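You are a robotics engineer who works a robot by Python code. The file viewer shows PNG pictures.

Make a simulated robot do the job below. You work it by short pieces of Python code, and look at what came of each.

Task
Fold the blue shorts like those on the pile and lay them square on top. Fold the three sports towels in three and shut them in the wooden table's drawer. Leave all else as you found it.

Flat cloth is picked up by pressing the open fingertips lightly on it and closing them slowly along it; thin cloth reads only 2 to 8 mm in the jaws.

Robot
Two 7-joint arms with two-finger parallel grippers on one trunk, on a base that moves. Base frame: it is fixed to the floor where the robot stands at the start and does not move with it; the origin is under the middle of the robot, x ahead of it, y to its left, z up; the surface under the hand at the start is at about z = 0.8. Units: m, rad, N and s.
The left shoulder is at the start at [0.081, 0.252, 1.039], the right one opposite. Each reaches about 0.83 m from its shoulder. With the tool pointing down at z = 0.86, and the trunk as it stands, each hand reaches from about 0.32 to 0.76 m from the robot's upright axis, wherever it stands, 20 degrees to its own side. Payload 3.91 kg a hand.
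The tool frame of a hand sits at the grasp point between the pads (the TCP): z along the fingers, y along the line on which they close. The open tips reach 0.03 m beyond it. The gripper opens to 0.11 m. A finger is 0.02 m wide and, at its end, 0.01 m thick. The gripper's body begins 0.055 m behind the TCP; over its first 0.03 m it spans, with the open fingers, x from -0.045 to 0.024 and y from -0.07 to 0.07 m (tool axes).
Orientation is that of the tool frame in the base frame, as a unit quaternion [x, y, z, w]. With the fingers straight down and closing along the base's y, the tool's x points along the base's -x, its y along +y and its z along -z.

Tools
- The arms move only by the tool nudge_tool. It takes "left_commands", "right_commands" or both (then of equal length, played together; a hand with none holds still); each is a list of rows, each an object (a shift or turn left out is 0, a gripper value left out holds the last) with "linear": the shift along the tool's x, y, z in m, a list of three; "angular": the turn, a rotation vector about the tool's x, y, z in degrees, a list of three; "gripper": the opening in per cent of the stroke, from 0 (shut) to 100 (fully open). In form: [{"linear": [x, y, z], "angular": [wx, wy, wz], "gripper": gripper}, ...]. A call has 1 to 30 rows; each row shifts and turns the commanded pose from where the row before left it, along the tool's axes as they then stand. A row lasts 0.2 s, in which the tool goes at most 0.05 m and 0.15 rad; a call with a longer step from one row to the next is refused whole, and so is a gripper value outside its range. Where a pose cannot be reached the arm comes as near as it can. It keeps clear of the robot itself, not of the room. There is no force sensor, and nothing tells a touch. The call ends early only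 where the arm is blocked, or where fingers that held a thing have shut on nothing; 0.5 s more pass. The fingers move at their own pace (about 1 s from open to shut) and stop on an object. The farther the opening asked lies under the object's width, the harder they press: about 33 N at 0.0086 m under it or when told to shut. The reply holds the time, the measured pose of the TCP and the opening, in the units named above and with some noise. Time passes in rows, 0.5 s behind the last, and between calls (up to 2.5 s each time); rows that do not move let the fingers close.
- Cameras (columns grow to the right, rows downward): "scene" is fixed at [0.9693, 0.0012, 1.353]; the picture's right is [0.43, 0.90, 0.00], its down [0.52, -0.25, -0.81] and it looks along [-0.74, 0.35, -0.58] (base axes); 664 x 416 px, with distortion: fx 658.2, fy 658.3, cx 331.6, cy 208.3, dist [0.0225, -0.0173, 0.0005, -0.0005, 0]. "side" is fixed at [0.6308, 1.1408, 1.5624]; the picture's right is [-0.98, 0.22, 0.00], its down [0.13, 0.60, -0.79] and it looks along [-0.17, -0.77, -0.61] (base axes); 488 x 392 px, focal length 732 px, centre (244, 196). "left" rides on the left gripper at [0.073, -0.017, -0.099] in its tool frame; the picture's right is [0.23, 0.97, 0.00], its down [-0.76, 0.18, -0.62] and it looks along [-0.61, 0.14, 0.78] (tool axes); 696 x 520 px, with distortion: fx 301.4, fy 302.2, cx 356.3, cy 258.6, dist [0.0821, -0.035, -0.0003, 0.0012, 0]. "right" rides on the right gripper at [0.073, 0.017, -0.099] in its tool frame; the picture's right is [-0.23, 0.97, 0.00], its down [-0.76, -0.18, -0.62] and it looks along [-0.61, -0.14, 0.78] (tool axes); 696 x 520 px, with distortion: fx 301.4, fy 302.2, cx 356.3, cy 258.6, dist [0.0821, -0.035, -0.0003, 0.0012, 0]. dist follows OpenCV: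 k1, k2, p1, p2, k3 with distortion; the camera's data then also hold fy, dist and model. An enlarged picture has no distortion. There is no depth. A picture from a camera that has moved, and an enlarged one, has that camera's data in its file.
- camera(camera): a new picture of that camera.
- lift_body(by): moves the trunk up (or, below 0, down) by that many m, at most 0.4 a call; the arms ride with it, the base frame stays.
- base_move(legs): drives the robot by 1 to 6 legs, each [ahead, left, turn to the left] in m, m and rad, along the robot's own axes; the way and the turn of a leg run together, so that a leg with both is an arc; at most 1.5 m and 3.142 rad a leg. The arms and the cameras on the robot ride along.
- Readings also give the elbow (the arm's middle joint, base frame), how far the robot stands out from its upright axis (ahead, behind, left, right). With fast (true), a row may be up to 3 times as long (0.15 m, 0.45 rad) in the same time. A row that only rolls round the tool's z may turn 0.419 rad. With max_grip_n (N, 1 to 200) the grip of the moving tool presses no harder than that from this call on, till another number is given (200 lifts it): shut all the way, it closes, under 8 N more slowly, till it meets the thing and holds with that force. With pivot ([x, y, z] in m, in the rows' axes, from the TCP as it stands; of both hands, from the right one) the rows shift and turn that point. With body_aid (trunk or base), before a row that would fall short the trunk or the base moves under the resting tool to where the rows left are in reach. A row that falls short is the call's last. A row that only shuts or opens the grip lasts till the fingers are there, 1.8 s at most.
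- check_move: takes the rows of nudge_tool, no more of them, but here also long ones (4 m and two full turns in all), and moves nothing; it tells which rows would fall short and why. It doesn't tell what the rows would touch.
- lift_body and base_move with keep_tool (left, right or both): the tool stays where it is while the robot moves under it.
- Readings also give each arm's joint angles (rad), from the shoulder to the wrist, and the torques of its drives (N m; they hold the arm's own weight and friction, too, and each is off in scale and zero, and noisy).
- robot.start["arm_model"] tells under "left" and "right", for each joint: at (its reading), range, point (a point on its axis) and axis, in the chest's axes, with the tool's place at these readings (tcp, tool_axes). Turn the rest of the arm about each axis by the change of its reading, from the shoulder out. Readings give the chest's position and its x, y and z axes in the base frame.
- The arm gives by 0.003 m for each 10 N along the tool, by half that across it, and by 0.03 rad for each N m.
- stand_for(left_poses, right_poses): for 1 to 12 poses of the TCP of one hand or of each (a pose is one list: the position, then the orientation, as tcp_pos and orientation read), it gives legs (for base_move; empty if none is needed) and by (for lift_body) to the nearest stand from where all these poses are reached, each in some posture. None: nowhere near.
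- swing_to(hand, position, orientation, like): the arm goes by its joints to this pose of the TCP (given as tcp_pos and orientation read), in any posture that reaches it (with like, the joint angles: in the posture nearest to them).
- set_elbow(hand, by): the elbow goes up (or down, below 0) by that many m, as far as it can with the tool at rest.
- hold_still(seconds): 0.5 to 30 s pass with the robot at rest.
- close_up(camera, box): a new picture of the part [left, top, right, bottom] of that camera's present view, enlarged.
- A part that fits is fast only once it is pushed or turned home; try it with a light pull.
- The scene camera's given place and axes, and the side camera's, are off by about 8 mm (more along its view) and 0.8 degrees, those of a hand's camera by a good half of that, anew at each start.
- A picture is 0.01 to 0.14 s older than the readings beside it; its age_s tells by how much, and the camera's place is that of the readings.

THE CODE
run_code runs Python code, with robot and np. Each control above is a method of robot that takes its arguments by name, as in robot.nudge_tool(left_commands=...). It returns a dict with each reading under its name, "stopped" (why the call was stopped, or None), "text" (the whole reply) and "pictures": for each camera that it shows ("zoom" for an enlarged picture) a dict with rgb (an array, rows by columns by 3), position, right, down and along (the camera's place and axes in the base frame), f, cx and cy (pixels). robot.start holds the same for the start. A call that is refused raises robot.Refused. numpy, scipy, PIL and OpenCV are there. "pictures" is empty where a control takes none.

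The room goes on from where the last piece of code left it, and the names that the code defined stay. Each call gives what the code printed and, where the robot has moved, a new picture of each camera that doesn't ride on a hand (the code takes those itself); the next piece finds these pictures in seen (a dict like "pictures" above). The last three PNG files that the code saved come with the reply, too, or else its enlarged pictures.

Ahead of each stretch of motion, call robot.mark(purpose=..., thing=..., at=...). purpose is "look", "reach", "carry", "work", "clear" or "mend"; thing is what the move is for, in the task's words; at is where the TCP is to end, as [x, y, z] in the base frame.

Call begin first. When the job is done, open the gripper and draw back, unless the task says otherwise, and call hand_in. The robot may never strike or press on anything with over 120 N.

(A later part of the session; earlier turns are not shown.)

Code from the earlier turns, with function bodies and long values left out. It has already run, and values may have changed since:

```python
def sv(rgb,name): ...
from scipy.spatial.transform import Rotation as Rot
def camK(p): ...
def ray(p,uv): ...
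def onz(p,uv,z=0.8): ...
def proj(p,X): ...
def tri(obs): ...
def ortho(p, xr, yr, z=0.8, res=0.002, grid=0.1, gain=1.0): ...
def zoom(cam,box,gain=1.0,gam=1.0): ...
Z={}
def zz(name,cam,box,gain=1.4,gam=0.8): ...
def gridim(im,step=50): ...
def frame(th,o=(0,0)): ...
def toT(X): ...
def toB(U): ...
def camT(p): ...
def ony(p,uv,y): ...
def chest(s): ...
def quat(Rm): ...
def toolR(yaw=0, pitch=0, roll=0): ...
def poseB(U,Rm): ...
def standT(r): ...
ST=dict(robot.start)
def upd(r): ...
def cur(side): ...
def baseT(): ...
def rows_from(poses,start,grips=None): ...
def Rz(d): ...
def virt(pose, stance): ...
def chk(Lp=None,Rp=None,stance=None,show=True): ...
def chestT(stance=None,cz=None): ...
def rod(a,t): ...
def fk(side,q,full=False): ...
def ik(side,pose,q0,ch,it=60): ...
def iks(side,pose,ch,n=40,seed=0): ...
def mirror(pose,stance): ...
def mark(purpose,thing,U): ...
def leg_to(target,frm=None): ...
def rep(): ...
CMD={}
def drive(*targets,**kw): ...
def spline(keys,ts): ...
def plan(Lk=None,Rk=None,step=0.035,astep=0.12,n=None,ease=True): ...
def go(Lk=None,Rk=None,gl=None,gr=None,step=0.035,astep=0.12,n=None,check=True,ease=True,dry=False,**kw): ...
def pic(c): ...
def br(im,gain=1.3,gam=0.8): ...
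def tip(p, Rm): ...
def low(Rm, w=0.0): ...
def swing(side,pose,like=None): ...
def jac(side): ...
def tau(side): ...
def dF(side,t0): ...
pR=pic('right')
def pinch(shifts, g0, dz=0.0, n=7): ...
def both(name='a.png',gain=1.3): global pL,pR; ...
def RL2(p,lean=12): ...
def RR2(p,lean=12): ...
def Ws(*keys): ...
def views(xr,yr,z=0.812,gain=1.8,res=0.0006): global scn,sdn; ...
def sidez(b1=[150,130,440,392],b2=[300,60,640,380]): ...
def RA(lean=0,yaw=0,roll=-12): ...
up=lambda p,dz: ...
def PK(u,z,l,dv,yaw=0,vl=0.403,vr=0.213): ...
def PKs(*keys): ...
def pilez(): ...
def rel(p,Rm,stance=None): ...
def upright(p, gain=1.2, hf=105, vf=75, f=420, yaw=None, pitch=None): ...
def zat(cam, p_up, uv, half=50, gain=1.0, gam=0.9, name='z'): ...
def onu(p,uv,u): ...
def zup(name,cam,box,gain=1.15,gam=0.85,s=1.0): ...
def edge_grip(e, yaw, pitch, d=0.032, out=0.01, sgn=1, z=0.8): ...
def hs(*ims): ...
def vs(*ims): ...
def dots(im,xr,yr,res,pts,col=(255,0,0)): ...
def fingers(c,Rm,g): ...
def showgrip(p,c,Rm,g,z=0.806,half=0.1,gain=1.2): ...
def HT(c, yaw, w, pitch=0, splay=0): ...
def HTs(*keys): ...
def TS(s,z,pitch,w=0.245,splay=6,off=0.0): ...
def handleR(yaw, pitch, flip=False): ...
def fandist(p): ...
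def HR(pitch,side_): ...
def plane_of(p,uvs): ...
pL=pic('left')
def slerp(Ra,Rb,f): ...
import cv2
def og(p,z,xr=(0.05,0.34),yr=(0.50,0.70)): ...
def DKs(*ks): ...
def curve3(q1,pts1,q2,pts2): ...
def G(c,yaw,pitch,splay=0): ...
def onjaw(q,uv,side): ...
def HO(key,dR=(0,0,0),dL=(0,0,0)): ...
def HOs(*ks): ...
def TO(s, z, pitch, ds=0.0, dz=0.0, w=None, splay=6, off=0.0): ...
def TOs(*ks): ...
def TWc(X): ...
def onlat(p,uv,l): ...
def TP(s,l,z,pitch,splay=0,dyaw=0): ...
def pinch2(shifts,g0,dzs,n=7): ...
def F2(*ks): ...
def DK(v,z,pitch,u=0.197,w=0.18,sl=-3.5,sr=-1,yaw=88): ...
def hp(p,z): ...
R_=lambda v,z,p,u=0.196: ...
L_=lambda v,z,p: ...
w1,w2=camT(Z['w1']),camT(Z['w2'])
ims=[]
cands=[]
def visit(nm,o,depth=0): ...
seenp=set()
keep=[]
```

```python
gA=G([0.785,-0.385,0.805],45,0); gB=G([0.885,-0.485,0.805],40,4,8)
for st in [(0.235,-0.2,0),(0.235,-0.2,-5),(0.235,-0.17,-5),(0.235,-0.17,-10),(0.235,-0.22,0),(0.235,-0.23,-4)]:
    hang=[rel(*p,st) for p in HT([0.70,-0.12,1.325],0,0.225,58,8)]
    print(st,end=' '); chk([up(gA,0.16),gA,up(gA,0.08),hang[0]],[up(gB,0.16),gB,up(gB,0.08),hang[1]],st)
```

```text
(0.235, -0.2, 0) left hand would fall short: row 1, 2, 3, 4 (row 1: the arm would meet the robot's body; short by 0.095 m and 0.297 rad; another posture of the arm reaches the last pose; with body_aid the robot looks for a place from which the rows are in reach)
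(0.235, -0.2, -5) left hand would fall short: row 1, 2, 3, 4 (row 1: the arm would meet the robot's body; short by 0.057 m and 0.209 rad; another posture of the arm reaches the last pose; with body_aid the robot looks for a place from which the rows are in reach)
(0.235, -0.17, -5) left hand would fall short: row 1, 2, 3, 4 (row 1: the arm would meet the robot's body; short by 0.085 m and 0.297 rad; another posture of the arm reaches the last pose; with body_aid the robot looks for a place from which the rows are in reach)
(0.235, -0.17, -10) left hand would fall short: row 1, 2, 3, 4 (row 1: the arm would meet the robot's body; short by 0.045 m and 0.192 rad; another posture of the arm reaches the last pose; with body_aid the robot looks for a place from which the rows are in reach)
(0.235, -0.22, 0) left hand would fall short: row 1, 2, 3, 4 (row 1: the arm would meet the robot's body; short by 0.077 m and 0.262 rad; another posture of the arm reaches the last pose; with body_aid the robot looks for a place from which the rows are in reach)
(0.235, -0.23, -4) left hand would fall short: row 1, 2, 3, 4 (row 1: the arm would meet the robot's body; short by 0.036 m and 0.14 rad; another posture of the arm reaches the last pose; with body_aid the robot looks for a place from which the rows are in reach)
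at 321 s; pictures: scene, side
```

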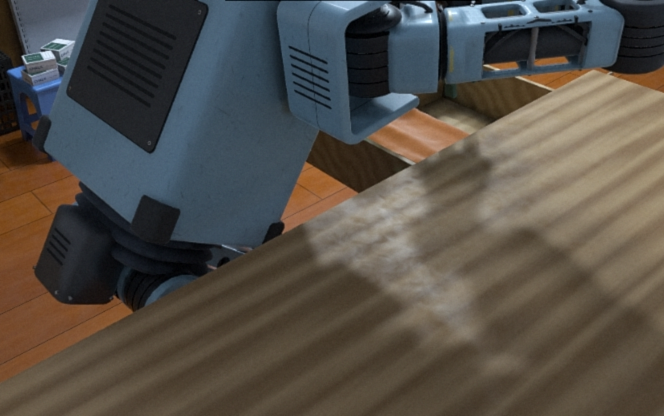

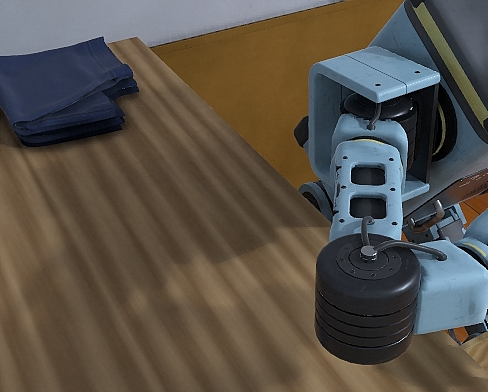

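```python
def lean(pose,ang,dirdeg):
    # lean the tool about its tip so that the fingers point toward dirdeg by ang
    tp=pose[0]+0.03*pose[1][:,2]; a=Rz(dirdeg)@np.array([0,-1.,0]); return tip(tp,Rot.from_rotvec(a*np.radians(ang)).as_matrix()@pose[1])
gA=G([0.785,-0.385,0.805],45,0); gB0=G([0.885,-0.485,0.805],40,0)
for st in [(0.23,-0.2,-15),(0.23,-0.2,-20),(0.23,-0.15,-20),(0.23,-0.15,-25),(0.23,-0.25,-10),(0.23,-0.25,-15)]:
    r=chk([up(gA,0.12),gA],None,st,show=False); s1='L ok' if 'every' in r['text'] else r['text'][27:130]
    oks=[]
    for an in (0,10,20,30):
        gB=lean(gB0,an,-10); r=chk(None,[up(gB,0.12),gB],st,show=False); oks.append('every' in r['text'])
    print(st,s1,oks)
```

```text
(0.23, -0.2, -15) L ok [False, True, True, True]
(0.23, -0.2, -20) L ok [False, True, True, True]
(0.23, -0.15, -20) L ok [False, True, True, True]
(0.23, -0.15, -25) L ok [False, False, True, True]
(0.23, -0.25, -10) L ok [True, True, True, True]
(0.23, -0.25, -15) L ok [False, True, True, True]
at 321 s; pictures: scene, side
```

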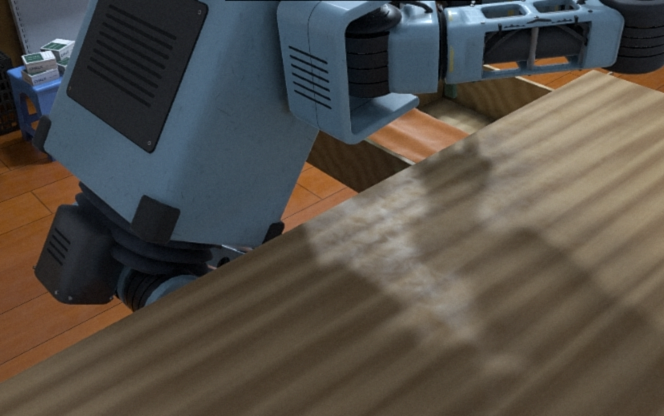

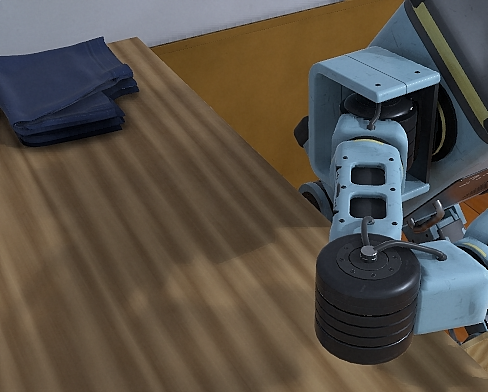

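```python
sW=(0.228,-0.195,-15)
gB=lean(gB0,14,-10); hA,hB=up(gA,0.15),up(gB,0.15)
mark('reach','white sports towel',gA[0])
go([virt(hA,sW)],[virt(hB,sW)],gl=[44,36],gr=[42,36],step=0.04)
rep()
b=baseT()
for s in ('left','right'):
    e=toT(ST[s+'_elbow']); r_=Rz(-b[2])@(e-[b[0],b[1],0]); print(s,r_.round(3),(Rz(sW[2])@r_+[sW[0],sW[1],0]).round(3))
print(ST['stands out'])
```

```text
left err mm [-1.8 -0.3 -3.6] deg 2.03 w 0.0388 N 10
right err mm [5.5 0.6 3.2] deg 3.96 w 0.0406 N 10
left [0.1526 0.7869 0.9814] z [ 0.03  0.02 -1.  ] y [-0.88  0.48 -0.01] w 0.0388 q [ 2.44 -0.04 -1.64  0.97  1.85 -1.63  0.49] elb [-0.09  0.59  1.13]
right [0.229  0.9044 0.9873] z [-0.07  0.19 -0.98] y [-0.82  0.54  0.17] w 0.0406 q [ 2.35  0.18 -1.5   0.78 -1.56  1.58 -1.92] elb [0.4  0.61 1.11]
base [ 0.127  0.199 91.117] chest [0.124 0.261 1.052] t 323.5 stopped None
left [0.397 0.211 1.133] [ 0.666 -0.094  1.133]
right [ 0.404 -0.28   1.107] [ 0.546 -0.57   1.107]
[0.74, 0.32, 0.31, 0.35]
at 324 s; pictures: scene, side
```

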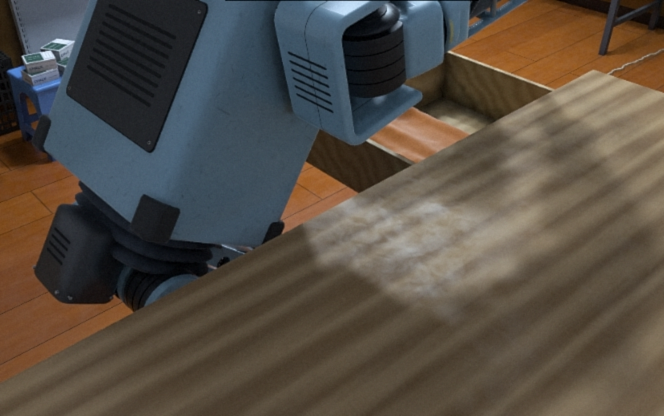

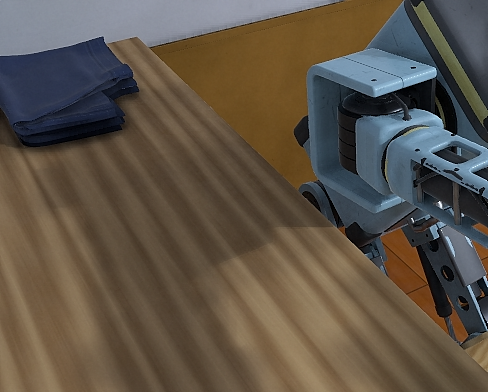

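```python
pl_,Rl=cur('left'); pr,Rr=cur('right')
cam=pr+Rr@[0.073,0.017,-0.099]; print('right cam in left tool frame',(Rl.T@(cam-pl_)).round(3))
c0=CMD['right'][0]+CMD['right'][1]@[0.073,0.017,-0.099]; print('commanded',(CMD['left'][1].T@(c0-CMD['left'][0])).round(3))
print(ST['left_joint torques'],ST['right_joint torques'])
both()
```

```text
right cam in left tool frame [-0.059 -0.003 -0.095]
commanded [-0.046  0.006 -0.084]
[24.11, 0.68, 8.87, -3.48, -0.39, 1.41, 0.01] [15.4, -6.76, 5.11, 4.54, 0.43, -0.04, -0.43]
at 324 s; pictures: a.png
```

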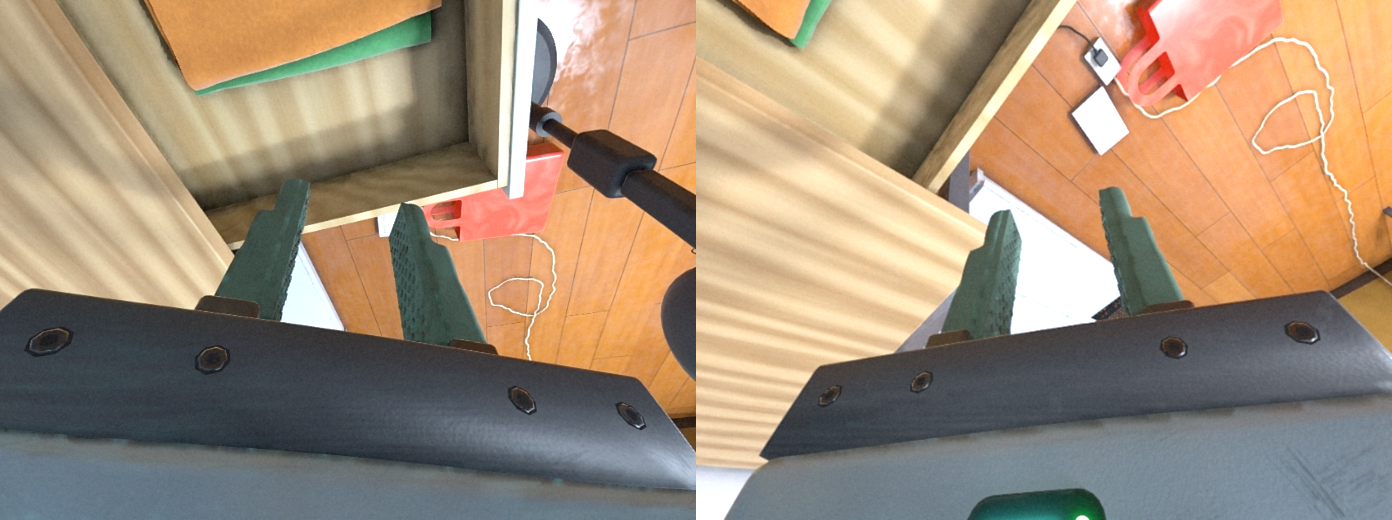

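```python
p,Rm=CMD['left']
tgt=(p+0.05*Rm[:,0],Rm)
mark('mend','white sports towel',tgt[0])
go([tgt],[CMD['right']],step=0.025,check=False)
print(ST['left_joint torques'],ST['right_joint torques']); rep()
def handpts():
    P=[]
    def box(x0,x1,y0,y1,z0,z1,d=0.008):
        g=np.meshgrid(*[np.linspace(a,b,max(2,int((b-a)/d)+1)) for a,b in ((x0,x1),(y0,y1),(z0,z1))],indexing='ij'); P.append(np.stack([x.ravel() for x in g],1))
    box(-0.024,0.024,-0.068,0.068,-0.10,-0.055); box(-0.046,-0.02,-0.022,0.022,-0.105,-0.06); box(-0.035,0.035,-0.035,0.035,-0.17,-0.10)
    box(-0.045,0.045,-0.045,0.045,-0.24,-0.13,0.012)
    box(0.058,0.094,-0.035,0.035,-0.125,-0.085); box(0.03,0.06,-0.02,0.02,-0.125,-0.105); box(-0.01,0.01,-0.04,0.04,-0.055,0.03)
    return np.vstack(P)
HP=handpts()
from scipy.spatial import cKDTree
def hh(L,R):
    return float(cKDTree(HP@L[1].T+L[0]).query(HP@R[1].T+R[0])[0].min())
print(hh(cur('left'),cur('right')), hh(*HT([0.5,0,0.8],0,0.18,9,0)), hh(*DK(0.6,0.7,20)))
```

```text
left err mm [ 0.1  0.7 -0.7] deg 0.35 w 0.0388 N 2
right err mm [ 0.4 -0.3 -0.3] deg 0.07 w 0.0406 N 2
[18.83, 2.42, 7.35, -2.21, 0.1, 0.02, 0.02] [19.9, 1.1, 6.78, -0.36, -0.21, -0.23, -0.38]
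left [0.1304 0.7441 0.9843] z [ 0.    0.01 -1.  ] y [-0.87  0.49  0.  ] w 0.0388 q [ 2.48  0.09 -1.65  1.26  1.89 -1.63  0.63] elb [-0.14  0.59  1.15]
right [0.2238 0.9035 0.9838] z [-0.03  0.24 -0.97] y [-0.83  0.54  0.16] w 0.0406 q [ 2.35  0.19 -1.53  0.86 -1.61  1.56 -1.86] elb [0.4  0.61 1.11]
base [ 0.127  0.199 91.117] chest [0.124 0.261 1.052] t 324.4 stopped None
0.022461396247755644 0.04022514760693861 0.028908368264079373
at 324 s; pictures: scene, side
```

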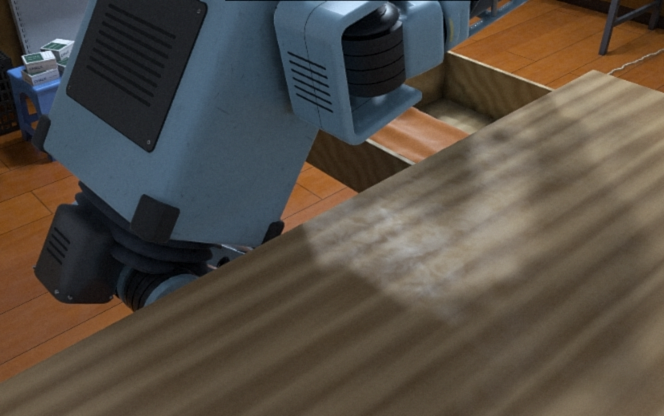

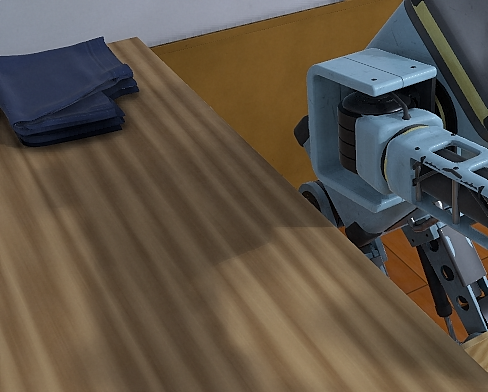

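```python
go0=go
def go(Lk=None,Rk=None,**kw):
    out,starts=plan(Lk,Rk,kw.get('step',0.035),kw.get('astep',0.12),kw.get('n'),kw.get('ease',True)); N=len(next(iter(out.values())))
    Ls=out.get('left') or [cur('left')]*N; Rs=out.get('right') or [cur('right')]*N
    d=min(hh(a,b) for a,b in zip(Ls,Rs))
    if d<0.012:
        print('hands too close',round(d,3))
        if not kw.get('dry'): raise RuntimeError('hands too close')
    return go0(Lk,Rk,**kw)
mark('reach','white sports towel',gA[0])
drive((0.085,0.04,5),sW); rep(); print(ST['stands out']); both()
```

```text
left [ 0.7471 -0.3444  0.9844] z [ 0. -0. -1.] y [0.71 0.7  0.  ] w 0.0388 q [ 2.48  0.09 -1.65  1.26  1.89 -1.63  0.63] elb [ 0.67 -0.05  1.15]
right [ 0.8745 -0.4788  0.9841] z [ 0.24 -0.04 -0.97] y [0.75 0.65 0.15] w 0.0406 q [ 2.36  0.19 -1.53  0.86 -1.61  1.56 -1.86] elb [ 0.54 -0.57  1.11]
base [  0.222  -0.191 -14.823] chest [ 0.285 -0.205  1.052] t 330.9 stopped None
[0.74, 0.32, 0.32, 0.36]
at 331 s; pictures: scene, side, a.png
```

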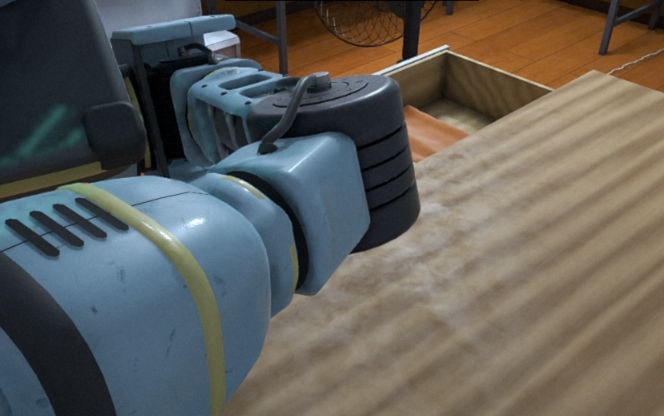

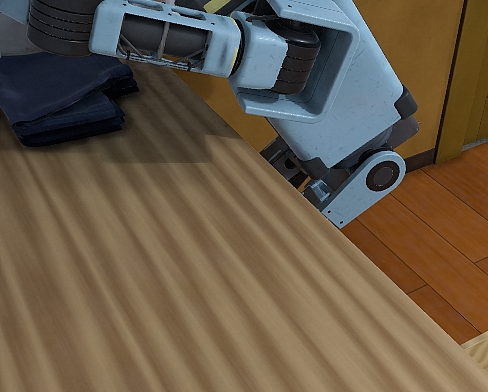

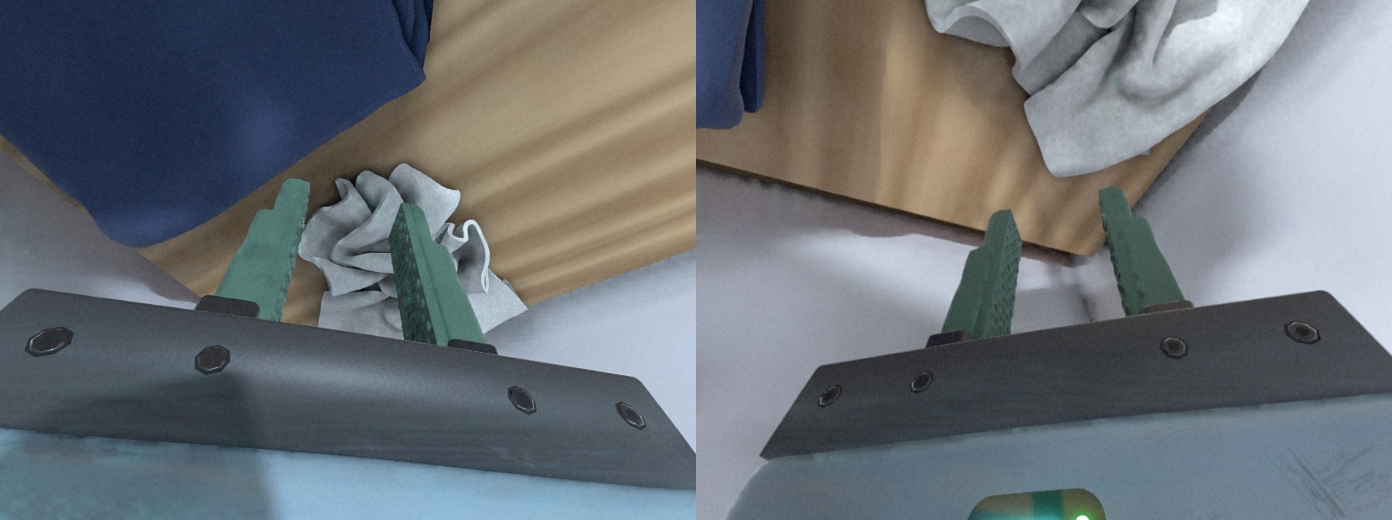

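```python
a=zz('wL','left',[285,150,535,337],1.2,1.0); b=zz('wR','right',[215,0,465,187],1.2,1.0); c=zz('wR2','right',[380,0,630,187],1.2,1.0)
sv(gridim(cv2.resize(a,None,fx=1.5,fy=1.5,interpolation=cv2.INTER_CUBIC),100),'z1.png'); sv(np.hstack([gridim(b),gridim(c)]),'z2.png')
wL,wR,wR2=[camT(Z[k]) for k in ('wL','wR','wR2')]; pWL,pWR=pL,pR
sv(np.hstack([ortho(p,(0.72,1.08),(-0.60,-0.24),z=0.82,res=0.0007,grid=0.05,gain=1.2) for p in (wL,pR,w1)]),'o.png')
```

```text
at 331 s; pictures: z1.png, z2.png, o.png
```

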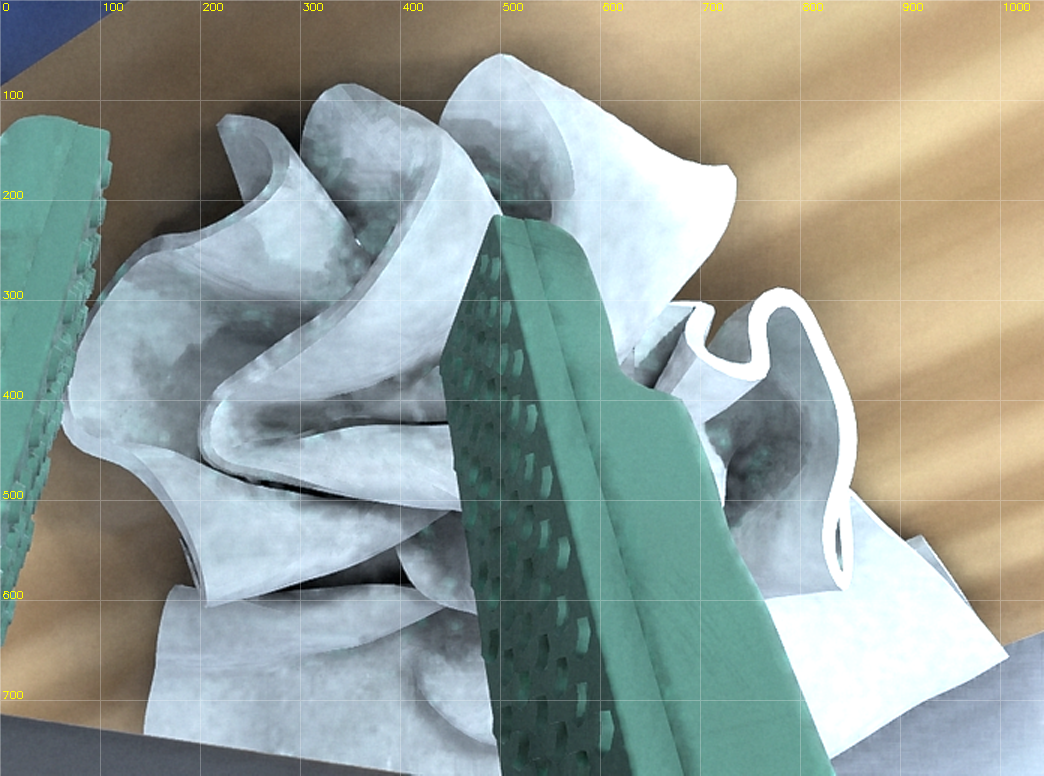

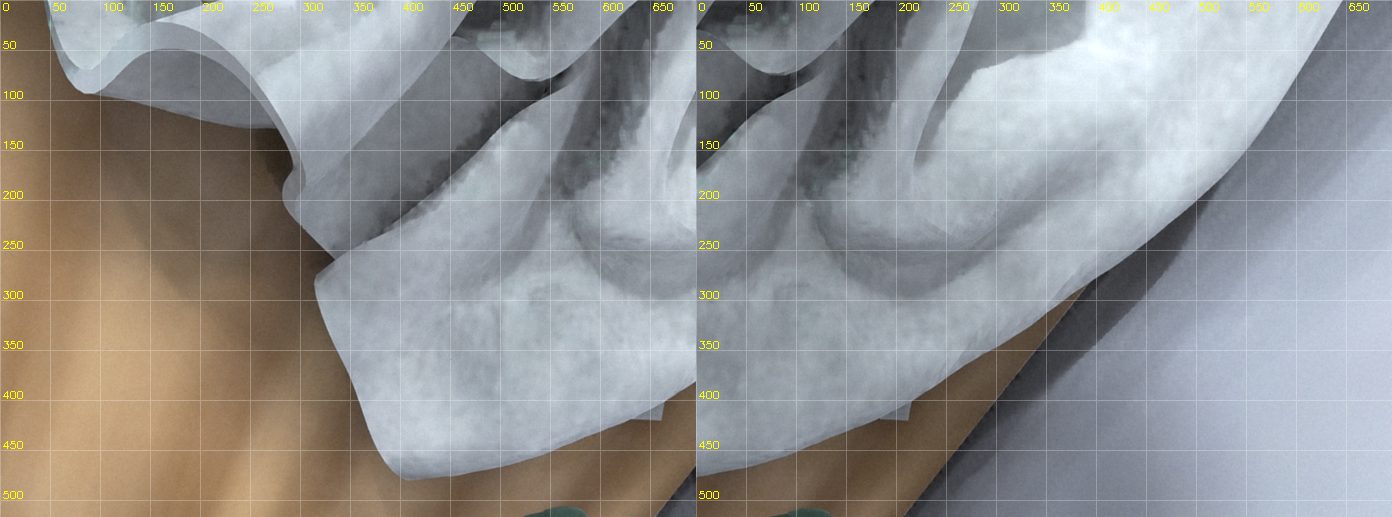

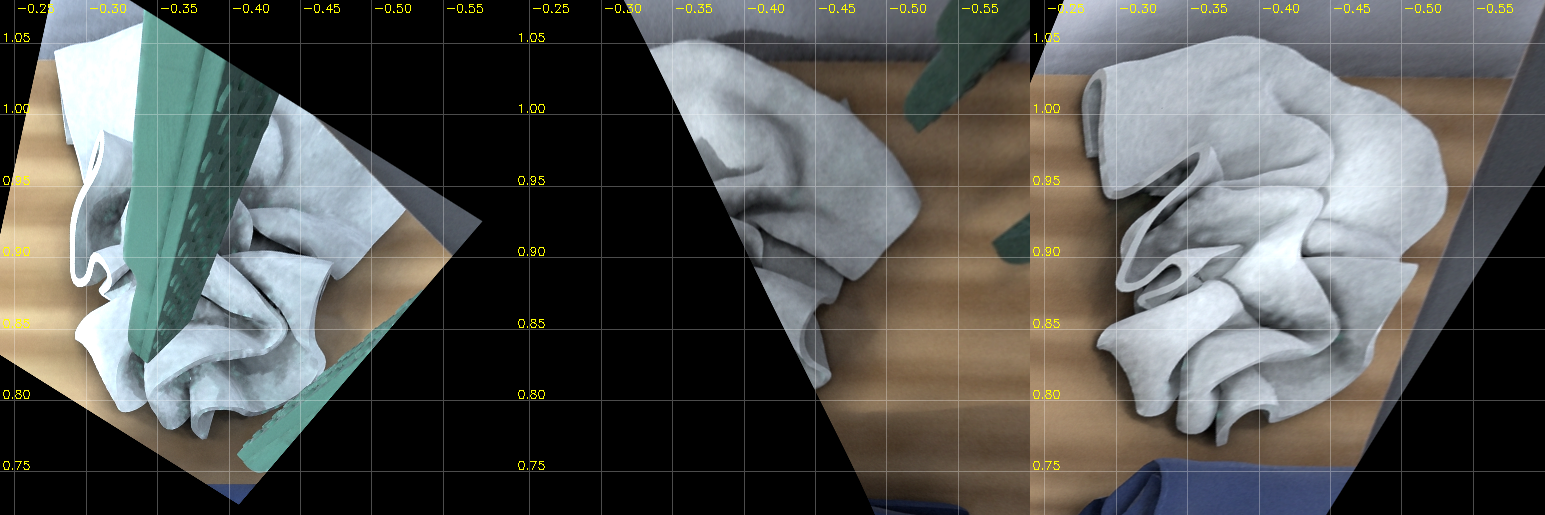

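```python
a=zz('wL2','left',[295,155,411,242],1.0,1.0); b=zz('wL3','left',[385,155,501,262],1.0,1.3)
def cl(im,c=3.0):
    g=cv2.cvtColor(im,cv2.COLOR_RGB2LAB); g[...,0]=cv2.createCLAHE(c,(4,4)).apply(g[...,0]); return cv2.cvtColor(g,cv2.COLOR_LAB2RGB)
sv(np.hstack([gridim(cl(a)),gridim(cl(b))]),'z1.png')
im=np.array(w1['rgb']).astype(np.uint8)[190:500,90:400]; sv(cl(cv2.resize(im,None,fx=3,fy=3,interpolation=cv2.INTER_CUBIC),2.0),'z2.png')
```

```text
at 331 s; pictures: z1.png, z2.png
```

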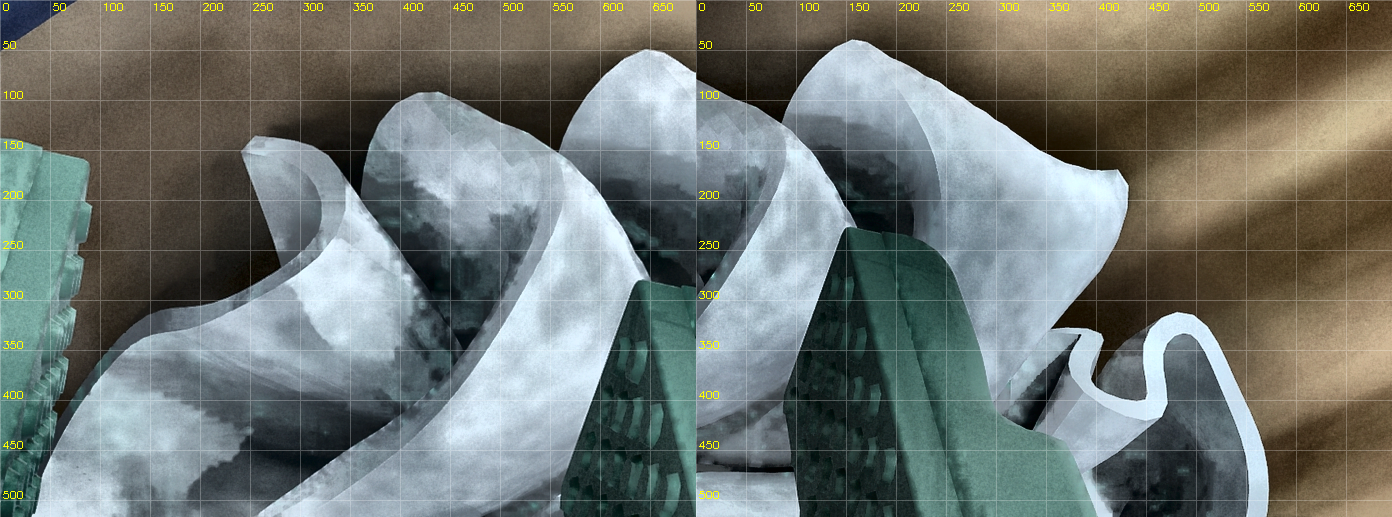

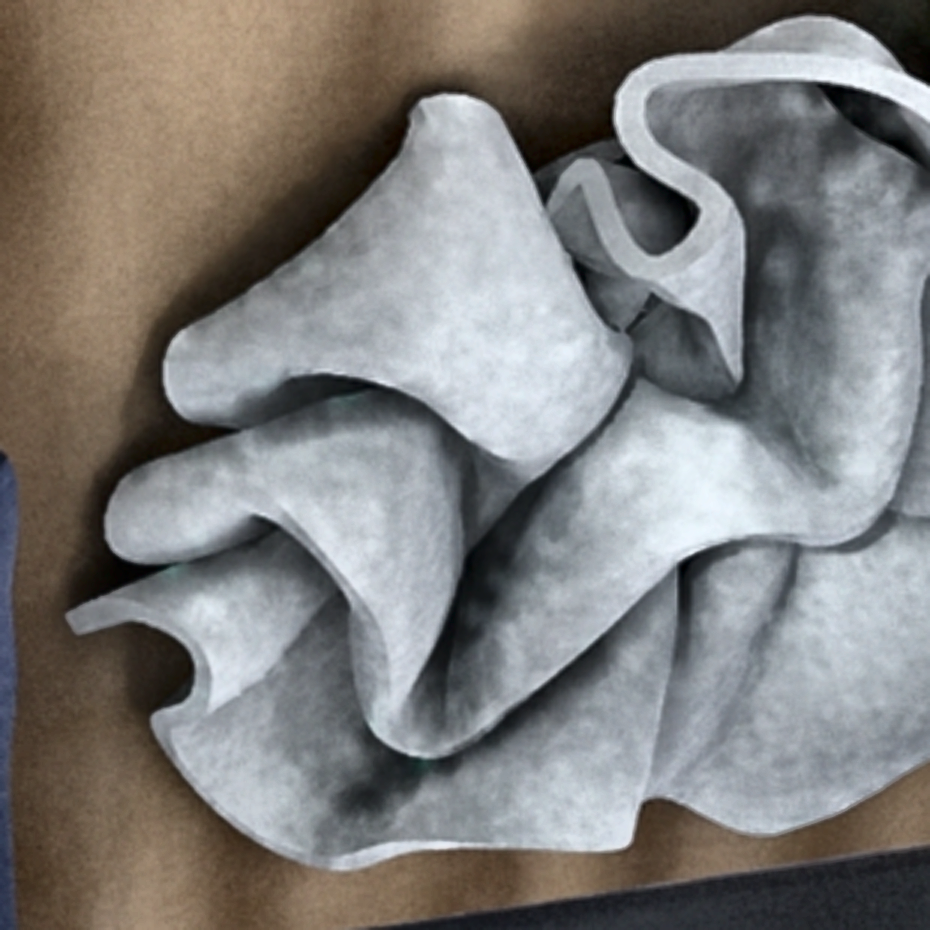

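```python
wL2=camT(Z['wL2'])
print('C2',tri([(wL2,[249,143]),(w1,[114,397])]))
E=curve3(wL2,[[275,146],[300,152],[322,168],[333,200],[325,235],[300,262],[270,285],[210,312],[150,322],[90,375],[45,470]],w1,[[114,397],[124,394],[133,393],[145,396],[153,402],[157,411],[157,420],[151,427],[143,431],[148,443],[157,453],[178,470],[200,478]])
print('short edge on z',onz(wL2,[[245,152],[262,205],[280,268]],0.803).round(3).tolist())
print('lobe2',tri([(wL2,[420,92]),(w1,[125,362])]), onz(wL2,[[362,180],[375,120]],0.812).round(3).tolist())
print('ridge',tri([(wL2,[440,330]),(w1,[200,385])]))
print('C3fold',tri([(wL,[205/1.5,603/1.5]),(w1,[300,472]),(wR,[298,185])]))
print('pile edge',onz(pWL,[[425,80],[300,165],[200,225],[138,247]],0.855).round(3).tolist())
sv(np.hstack([ortho(p,(0.73,0.87),(-0.46,-0.31),z=0.815,res=0.00025,grid=0.01,gain=1.1) for p in (wL2,w1)]),'o.png')
```

```text
C2 (array([ 0.77623814, -0.38587389,  0.80963178]), [0.0005138357710696822, 0.0005138357710697552])
[275, 146] [ 0.778 -0.381  0.814] 0.0
[300, 152] [ 0.779 -0.377  0.819] 0.0
[322, 168] [ 0.77  -0.366  0.854] 0.0
[333, 200] [ 0.758 -0.356  0.895] 0.0
[325, 235] [ 0.761 -0.359  0.896] 0.0
[300, 262] [ 0.764 -0.365  0.892] 0.0
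[270, 285] [ 0.767 -0.371  0.887] 0.0
[210, 312] [ 0.793 -0.404  0.823] 0.0
[150, 322] [ 0.779 -0.403  0.848] 0.0
[90, 375] [ 0.802 -0.439  0.798] 0.0
[45, 470] [ 0.801 -0.443  0.828] 0.0
short edge on z [[0.78, -0.389, 0.803], [0.789, -0.392, 0.803], [0.801, -0.396, 0.803]]
lobe2 (array([ 0.78150313, -0.35755032,  0.8141071 ]), [0.0008461132975584707, 0.0008461132975584826]) [[0.791, -0.373, 0.812], [0.783, -0.366, 0.812]]
ridge (array([ 0.80734399, -0.36920645,  0.83979577]), [0.00041229928990201107, 0.00041229928990211786])
C3fold (array([ 0.86113473, -0.44896236,  0.86025005]), [0.002794248431274115, 0.003530791873193769, 0.0015712132496500276])
pile edge [[0.737, -0.286, 0.855], [0.737, -0.39, 0.855], [0.734, -0.498, 0.855], [0.721, -0.564, 0.855]]
at 331 s; pictures: o.png
```

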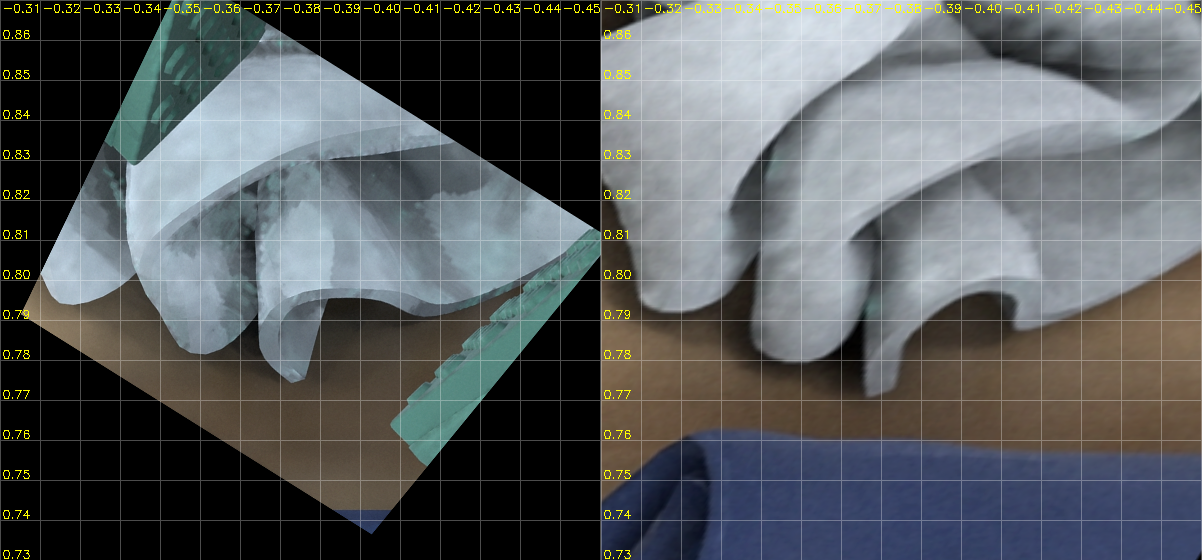

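```python
sW2=(0.215,-0.105,-15)
gC=tip([0.795,-0.39,0.817],toolR(180,-15))
print(gC[1].round(2))
chk(None,[tip([0.80,-0.40,0.95],toolR(-115,0)),up(gC,0.09),gC],sW2)
mark('reach','white sports towel',gC[0])
drive(sW2); rep(); both()
```

```text
[[ 0.97 -0.    0.26]
 [-0.   -1.   -0.  ]
 [ 0.26  0.   -0.97]]
every row is in reach
left [ 0.738  -0.2628  0.9844] z [ 0. -0. -1.] y [0.71 0.7  0.  ] w 0.0388 q [ 2.48  0.09 -1.65  1.26  1.9  -1.63  0.63] elb [0.67 0.04 1.15]
right [ 0.865  -0.3975  0.9844] z [ 0.24 -0.04 -0.97] y [0.75 0.64 0.15] w 0.0406 q [ 2.36  0.19 -1.53  0.86 -1.61  1.56 -1.86] elb [ 0.53 -0.48  1.11]
base [  0.221  -0.104 -14.937] chest [ 0.277 -0.121  1.052] t 332.6 stopped None
at 333 s; pictures: scene, side, a.png
```

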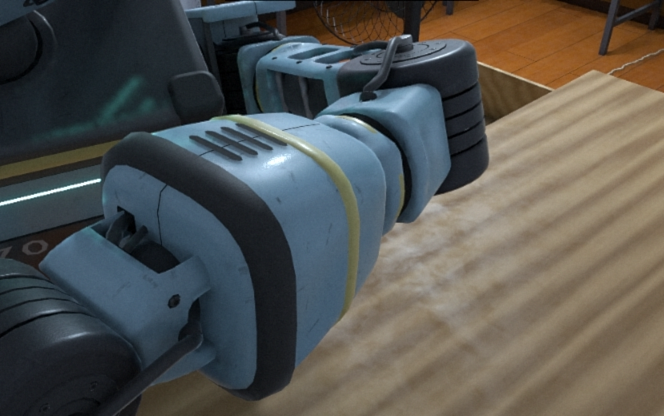

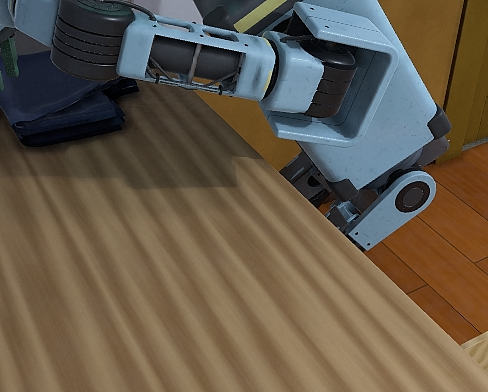

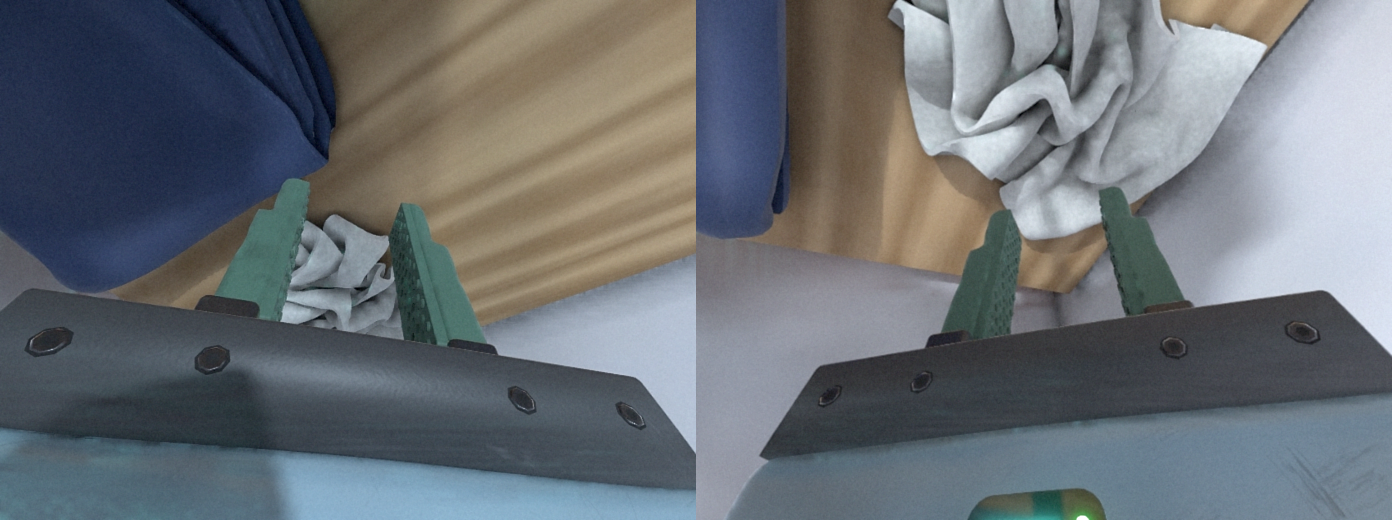

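```python
a=zz('wR3','right',[175,0,335,120],1.2,0.9); wR3=camT(Z['wR3']); pWR2=pR; print(wR3['position'])
sv(gridim(cl(a,2.0)),'z1.png')
sv(np.hstack([ortho(p,(0.73,0.87),(-0.46,-0.31),z=0.825,res=0.00025,grid=0.01,gain=1.2) for p in (wR3,wL2)]),'o.png')
```

```text
[ 0.80879275 -0.32611792  1.0691    ]
at 333 s; pictures: z1.png, o.png
```

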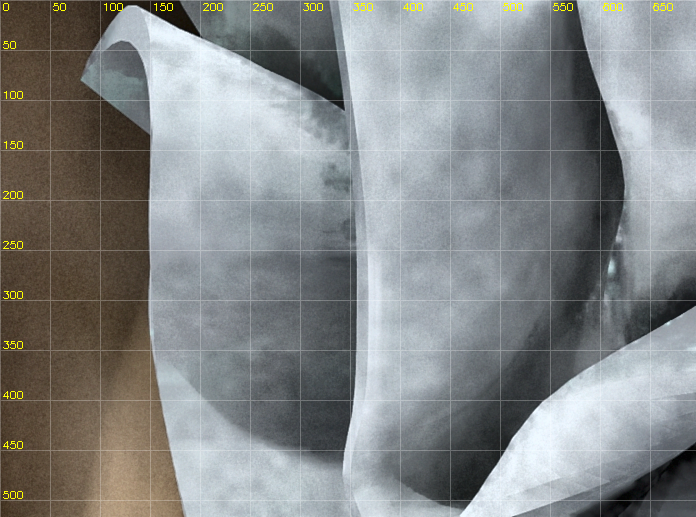

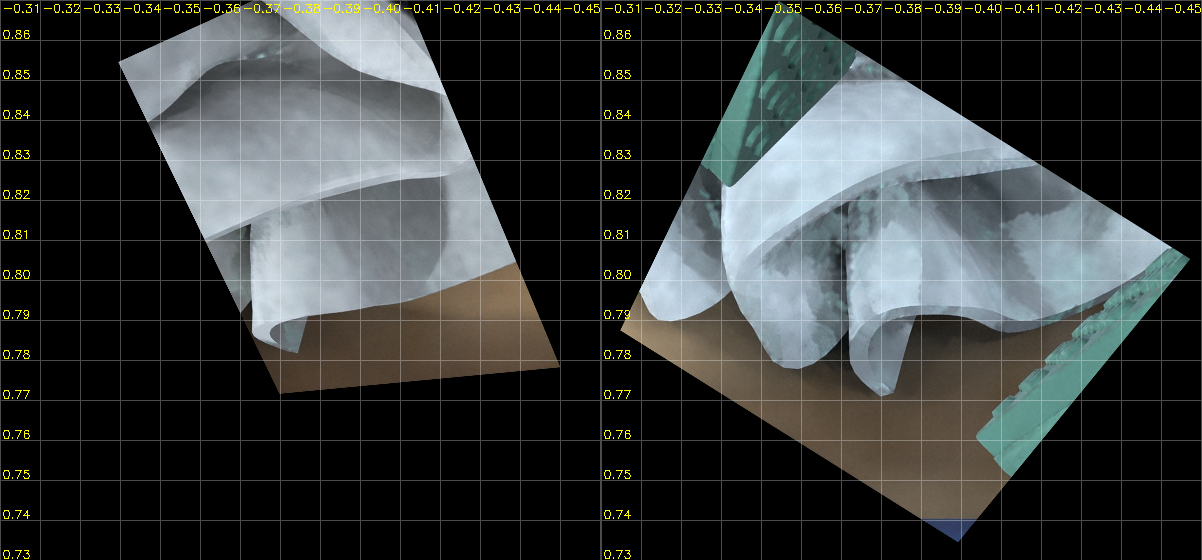

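```python
print('C2',tri([(wL2,[243,151]),(wR3,[82,80])]))
E=curve3(wL2,[[275,146],[300,152],[322,168],[333,200],[325,235],[300,262],[270,285],[210,312],[150,322],[90,375],[45,470]],wR3,[[88,70],[105,42],[122,25],[135,22],[146,40],[150,80],[151,130],[150,220],[150,300],[158,380],[170,450],[184,515]])
E=curve3(wL2,[[555,165],[545,230],[500,300],[440,385],[370,440],[280,505]],wR3,[[335,0],[345,80],[355,170],[361,260],[360,350],[350,430],[345,490]])
```

```text
C2 (array([ 0.77964051, -0.38943739,  0.80298696]), [8.036442236833579e-05, 8.036442236843861e-05])
[275, 146] [ 0.787 -0.389  0.788] 0.0
[300, 152] [ 0.784 -0.381  0.806] 0.0
[322, 168] [ 0.786 -0.378  0.81 ] 0.0
[333, 200] [ 0.786 -0.376  0.825] 0.0
[325, 235] [ 0.79  -0.379  0.826] 0.0
[300, 262] [ 0.791 -0.385  0.828] 0.0
[270, 285] [ 0.792 -0.391  0.827] 0.0
[210, 312] [ 0.793 -0.404  0.822] 0.0
[150, 322] [ 0.795 -0.419  0.809] 0.0
[90, 375] [ 0.799 -0.436  0.805] 0.0
[45, 470] [ 0.804 -0.444  0.82 ] 0.0027
[555, 165] [ 0.81  -0.356  0.801] 0.0085
[545, 230] [ 0.811 -0.357  0.819] 0.0053
[500, 300] [ 0.81  -0.36   0.834] 0.0
[440, 385] [ 0.816 -0.375  0.838] 0.0
[370, 440] [ 0.822 -0.391  0.834] 0.0
[280, 505] [ 0.825 -0.411  0.832] 0.0
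at 333 s; pictures: none, as the robot has not moved
```

```python
gC=tip([0.799,-0.3875,0.816],toolR(180,-12))
hC=(gC[0]-0.065*gC[1][:,2],gC[1])
park=rel(*G([0.50,0.24,1.02],0,0,-65))
print(park[0],park[1][:,2],park[1][:,0])
l0=cur('left')
Lk=[((l0[0]+park[0])/2+[0,0,0.01],slerp(l0[1],park[1],0.5)),park]
Rk=[tip([0.835,-0.395,0.935],toolR(-115,0)),hC]
go(Lk,Rk,gr=32,step=0.035,astep=0.14)
rep(); both()
```

```text
[0.77323468 0.02492959 1.03267855] [-0.23361237 -0.87568206 -0.42261826] [ 0.10893524  0.40833725 -0.90630779]
left err mm [0.3 0.3 0. ] deg 0.1 w 0.0388 N 17
right err mm [-0.9  0.2 -0.6] deg 0.08 w 0.0357 N 17
left [0.7736 0.0252 1.0327] z [-0.23 -0.87 -0.42] y [ 0.97 -0.26 -0.  ] w 0.0388 q [ 1.95  1.19 -1.09  1.69  2.52 -1.29 -1.08] elb [0.58 0.37 1.03]
right [ 0.7784 -0.3873  0.9083] z [ 0.21  0.   -0.98] y [ 0. -1. -0.] w 0.0357 q [ 2.23  0.48 -1.52  1.47 -1.65  1.5   0.73] elb [ 0.49 -0.57  1.07]
base [  0.221  -0.104 -14.937] chest [ 0.277 -0.121  1.053] t 336.4 stopped None
at 336 s; pictures: scene, side, a.png
```

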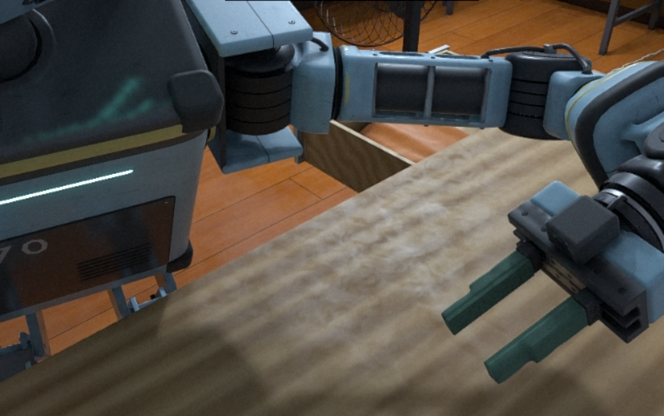

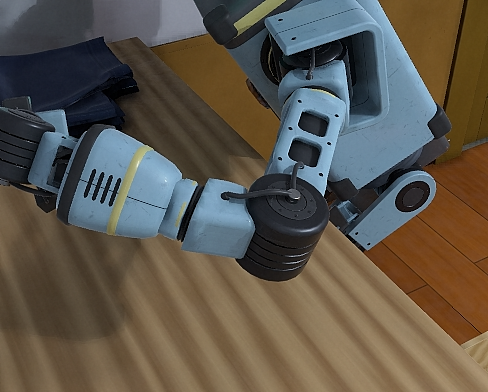

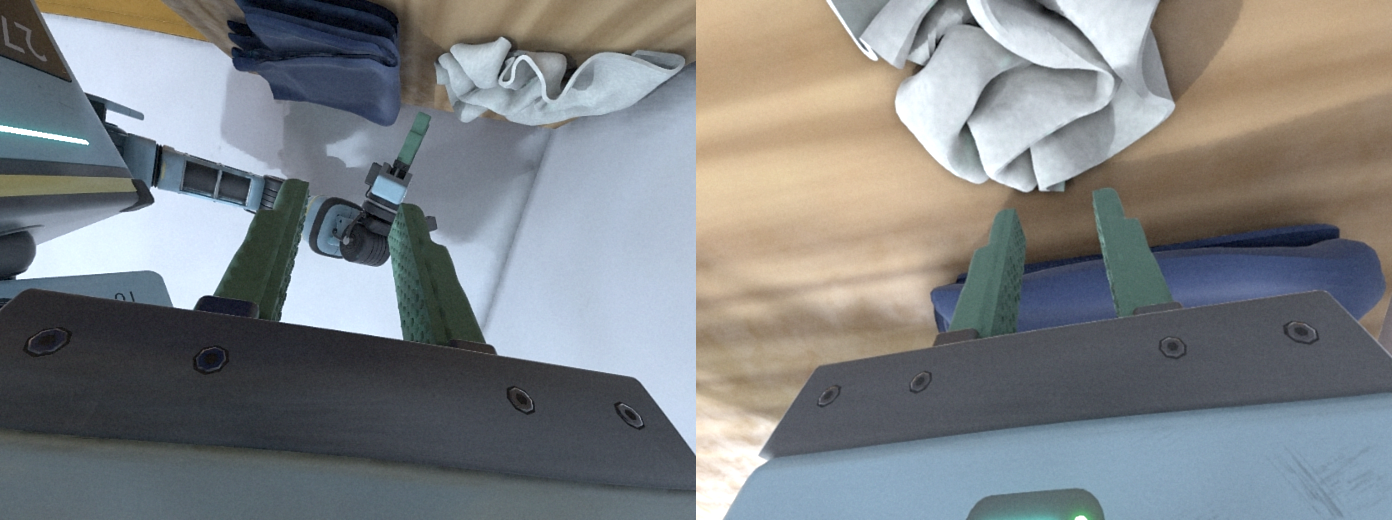

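```python
a=zz('wR4','right',[280,80,450,210],1.1,1.0); q=camT(Z['wR4']); im=cl(a,1.5).copy()
def foot(q,im,pose,w,col=(255,0,0)):
    p,Rm=pose
    for sg in (1,-1):
        P=np.array([p+Rm@[x,sg*y,0.03] for x,y in ((-0.01,w/2),(0.01,w/2),(0.01,w/2+0.01),(-0.01,w/2+0.01))])
        cv2.polylines(im,[proj(q,P).round().astype(np.int32).reshape(-1,1,2)],True,col,1)
    return im
foot(q,im,gC,0.0357)
for X in [(0.7796,-0.3894,0.803),(0.786,-0.376,0.825),(0.791,-0.385,0.828),(0.793,-0.404,0.822),(0.795,-0.419,0.809),(0.81,-0.36,0.834),(0.816,-0.375,0.838),(0.822,-0.391,0.834)]:
    cv2.circle(im,tuple(proj(q,np.array([X])).reshape(-1).round().astype(int)),3,(0,200,0),-1)
sv(im,'z1.png')
b=zz('wL5','left',[400,20,580,135],1.0,1.0); sv(cl(b[::-1,::-1].copy(),1.5),'z2.png')
```

```text
at 336 s; pictures: z1.png, z2.png
```

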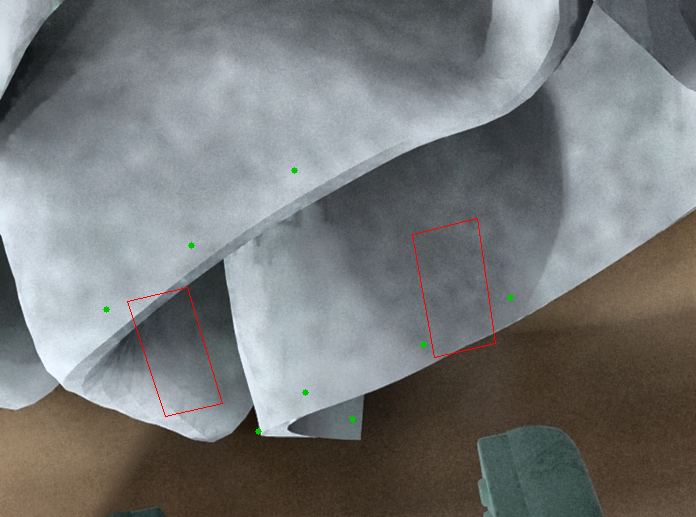

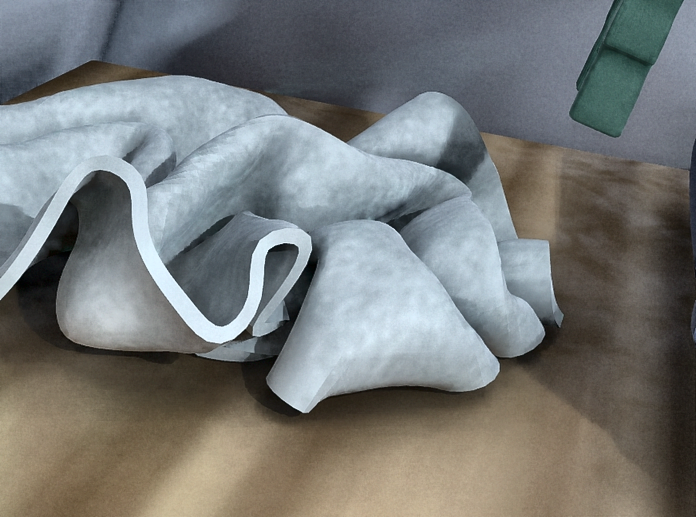

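```python
gC=tip([0.7955,-0.3900,0.8155],toolR(180,-12))
t0={s:tau(s) for s in ('left','right')}
go(Rk=[(gC[0]-0.025*gC[1][:,2],gC[1]),gC],gr=30,step=0.018)
print(dF('right',t0['right']).round(1)); rep(); both()
a=zz('t1','right',[270,120,450,300],1.1,1.0); sv(cl(a,1.5),'z1.png')
```

```text
right err mm [-0.2  0.2 -0.6] deg 0.14 w 0.0325 N 4
[0.5 0.3 0.2]
left [0.7736 0.0248 1.033 ] z [-0.23 -0.87 -0.42] y [ 0.97 -0.26 -0.  ] w 0.0388 q [ 1.95  1.19 -1.09  1.69  2.52 -1.29 -1.08] elb [0.58 0.37 1.03]
right [ 0.7891 -0.3898  0.8442] z [ 0.21 -0.   -0.98] y [ 0. -1.  0.] w 0.0325 q [ 2.13  0.46 -1.57  1.43 -1.73  1.4   0.72] elb [ 0.5  -0.57  1.03]
base [  0.221  -0.104 -14.937] chest [ 0.276 -0.121  1.053] t 337.6 stopped None
at 338 s; pictures: scene, side, a.png, z1.png
```

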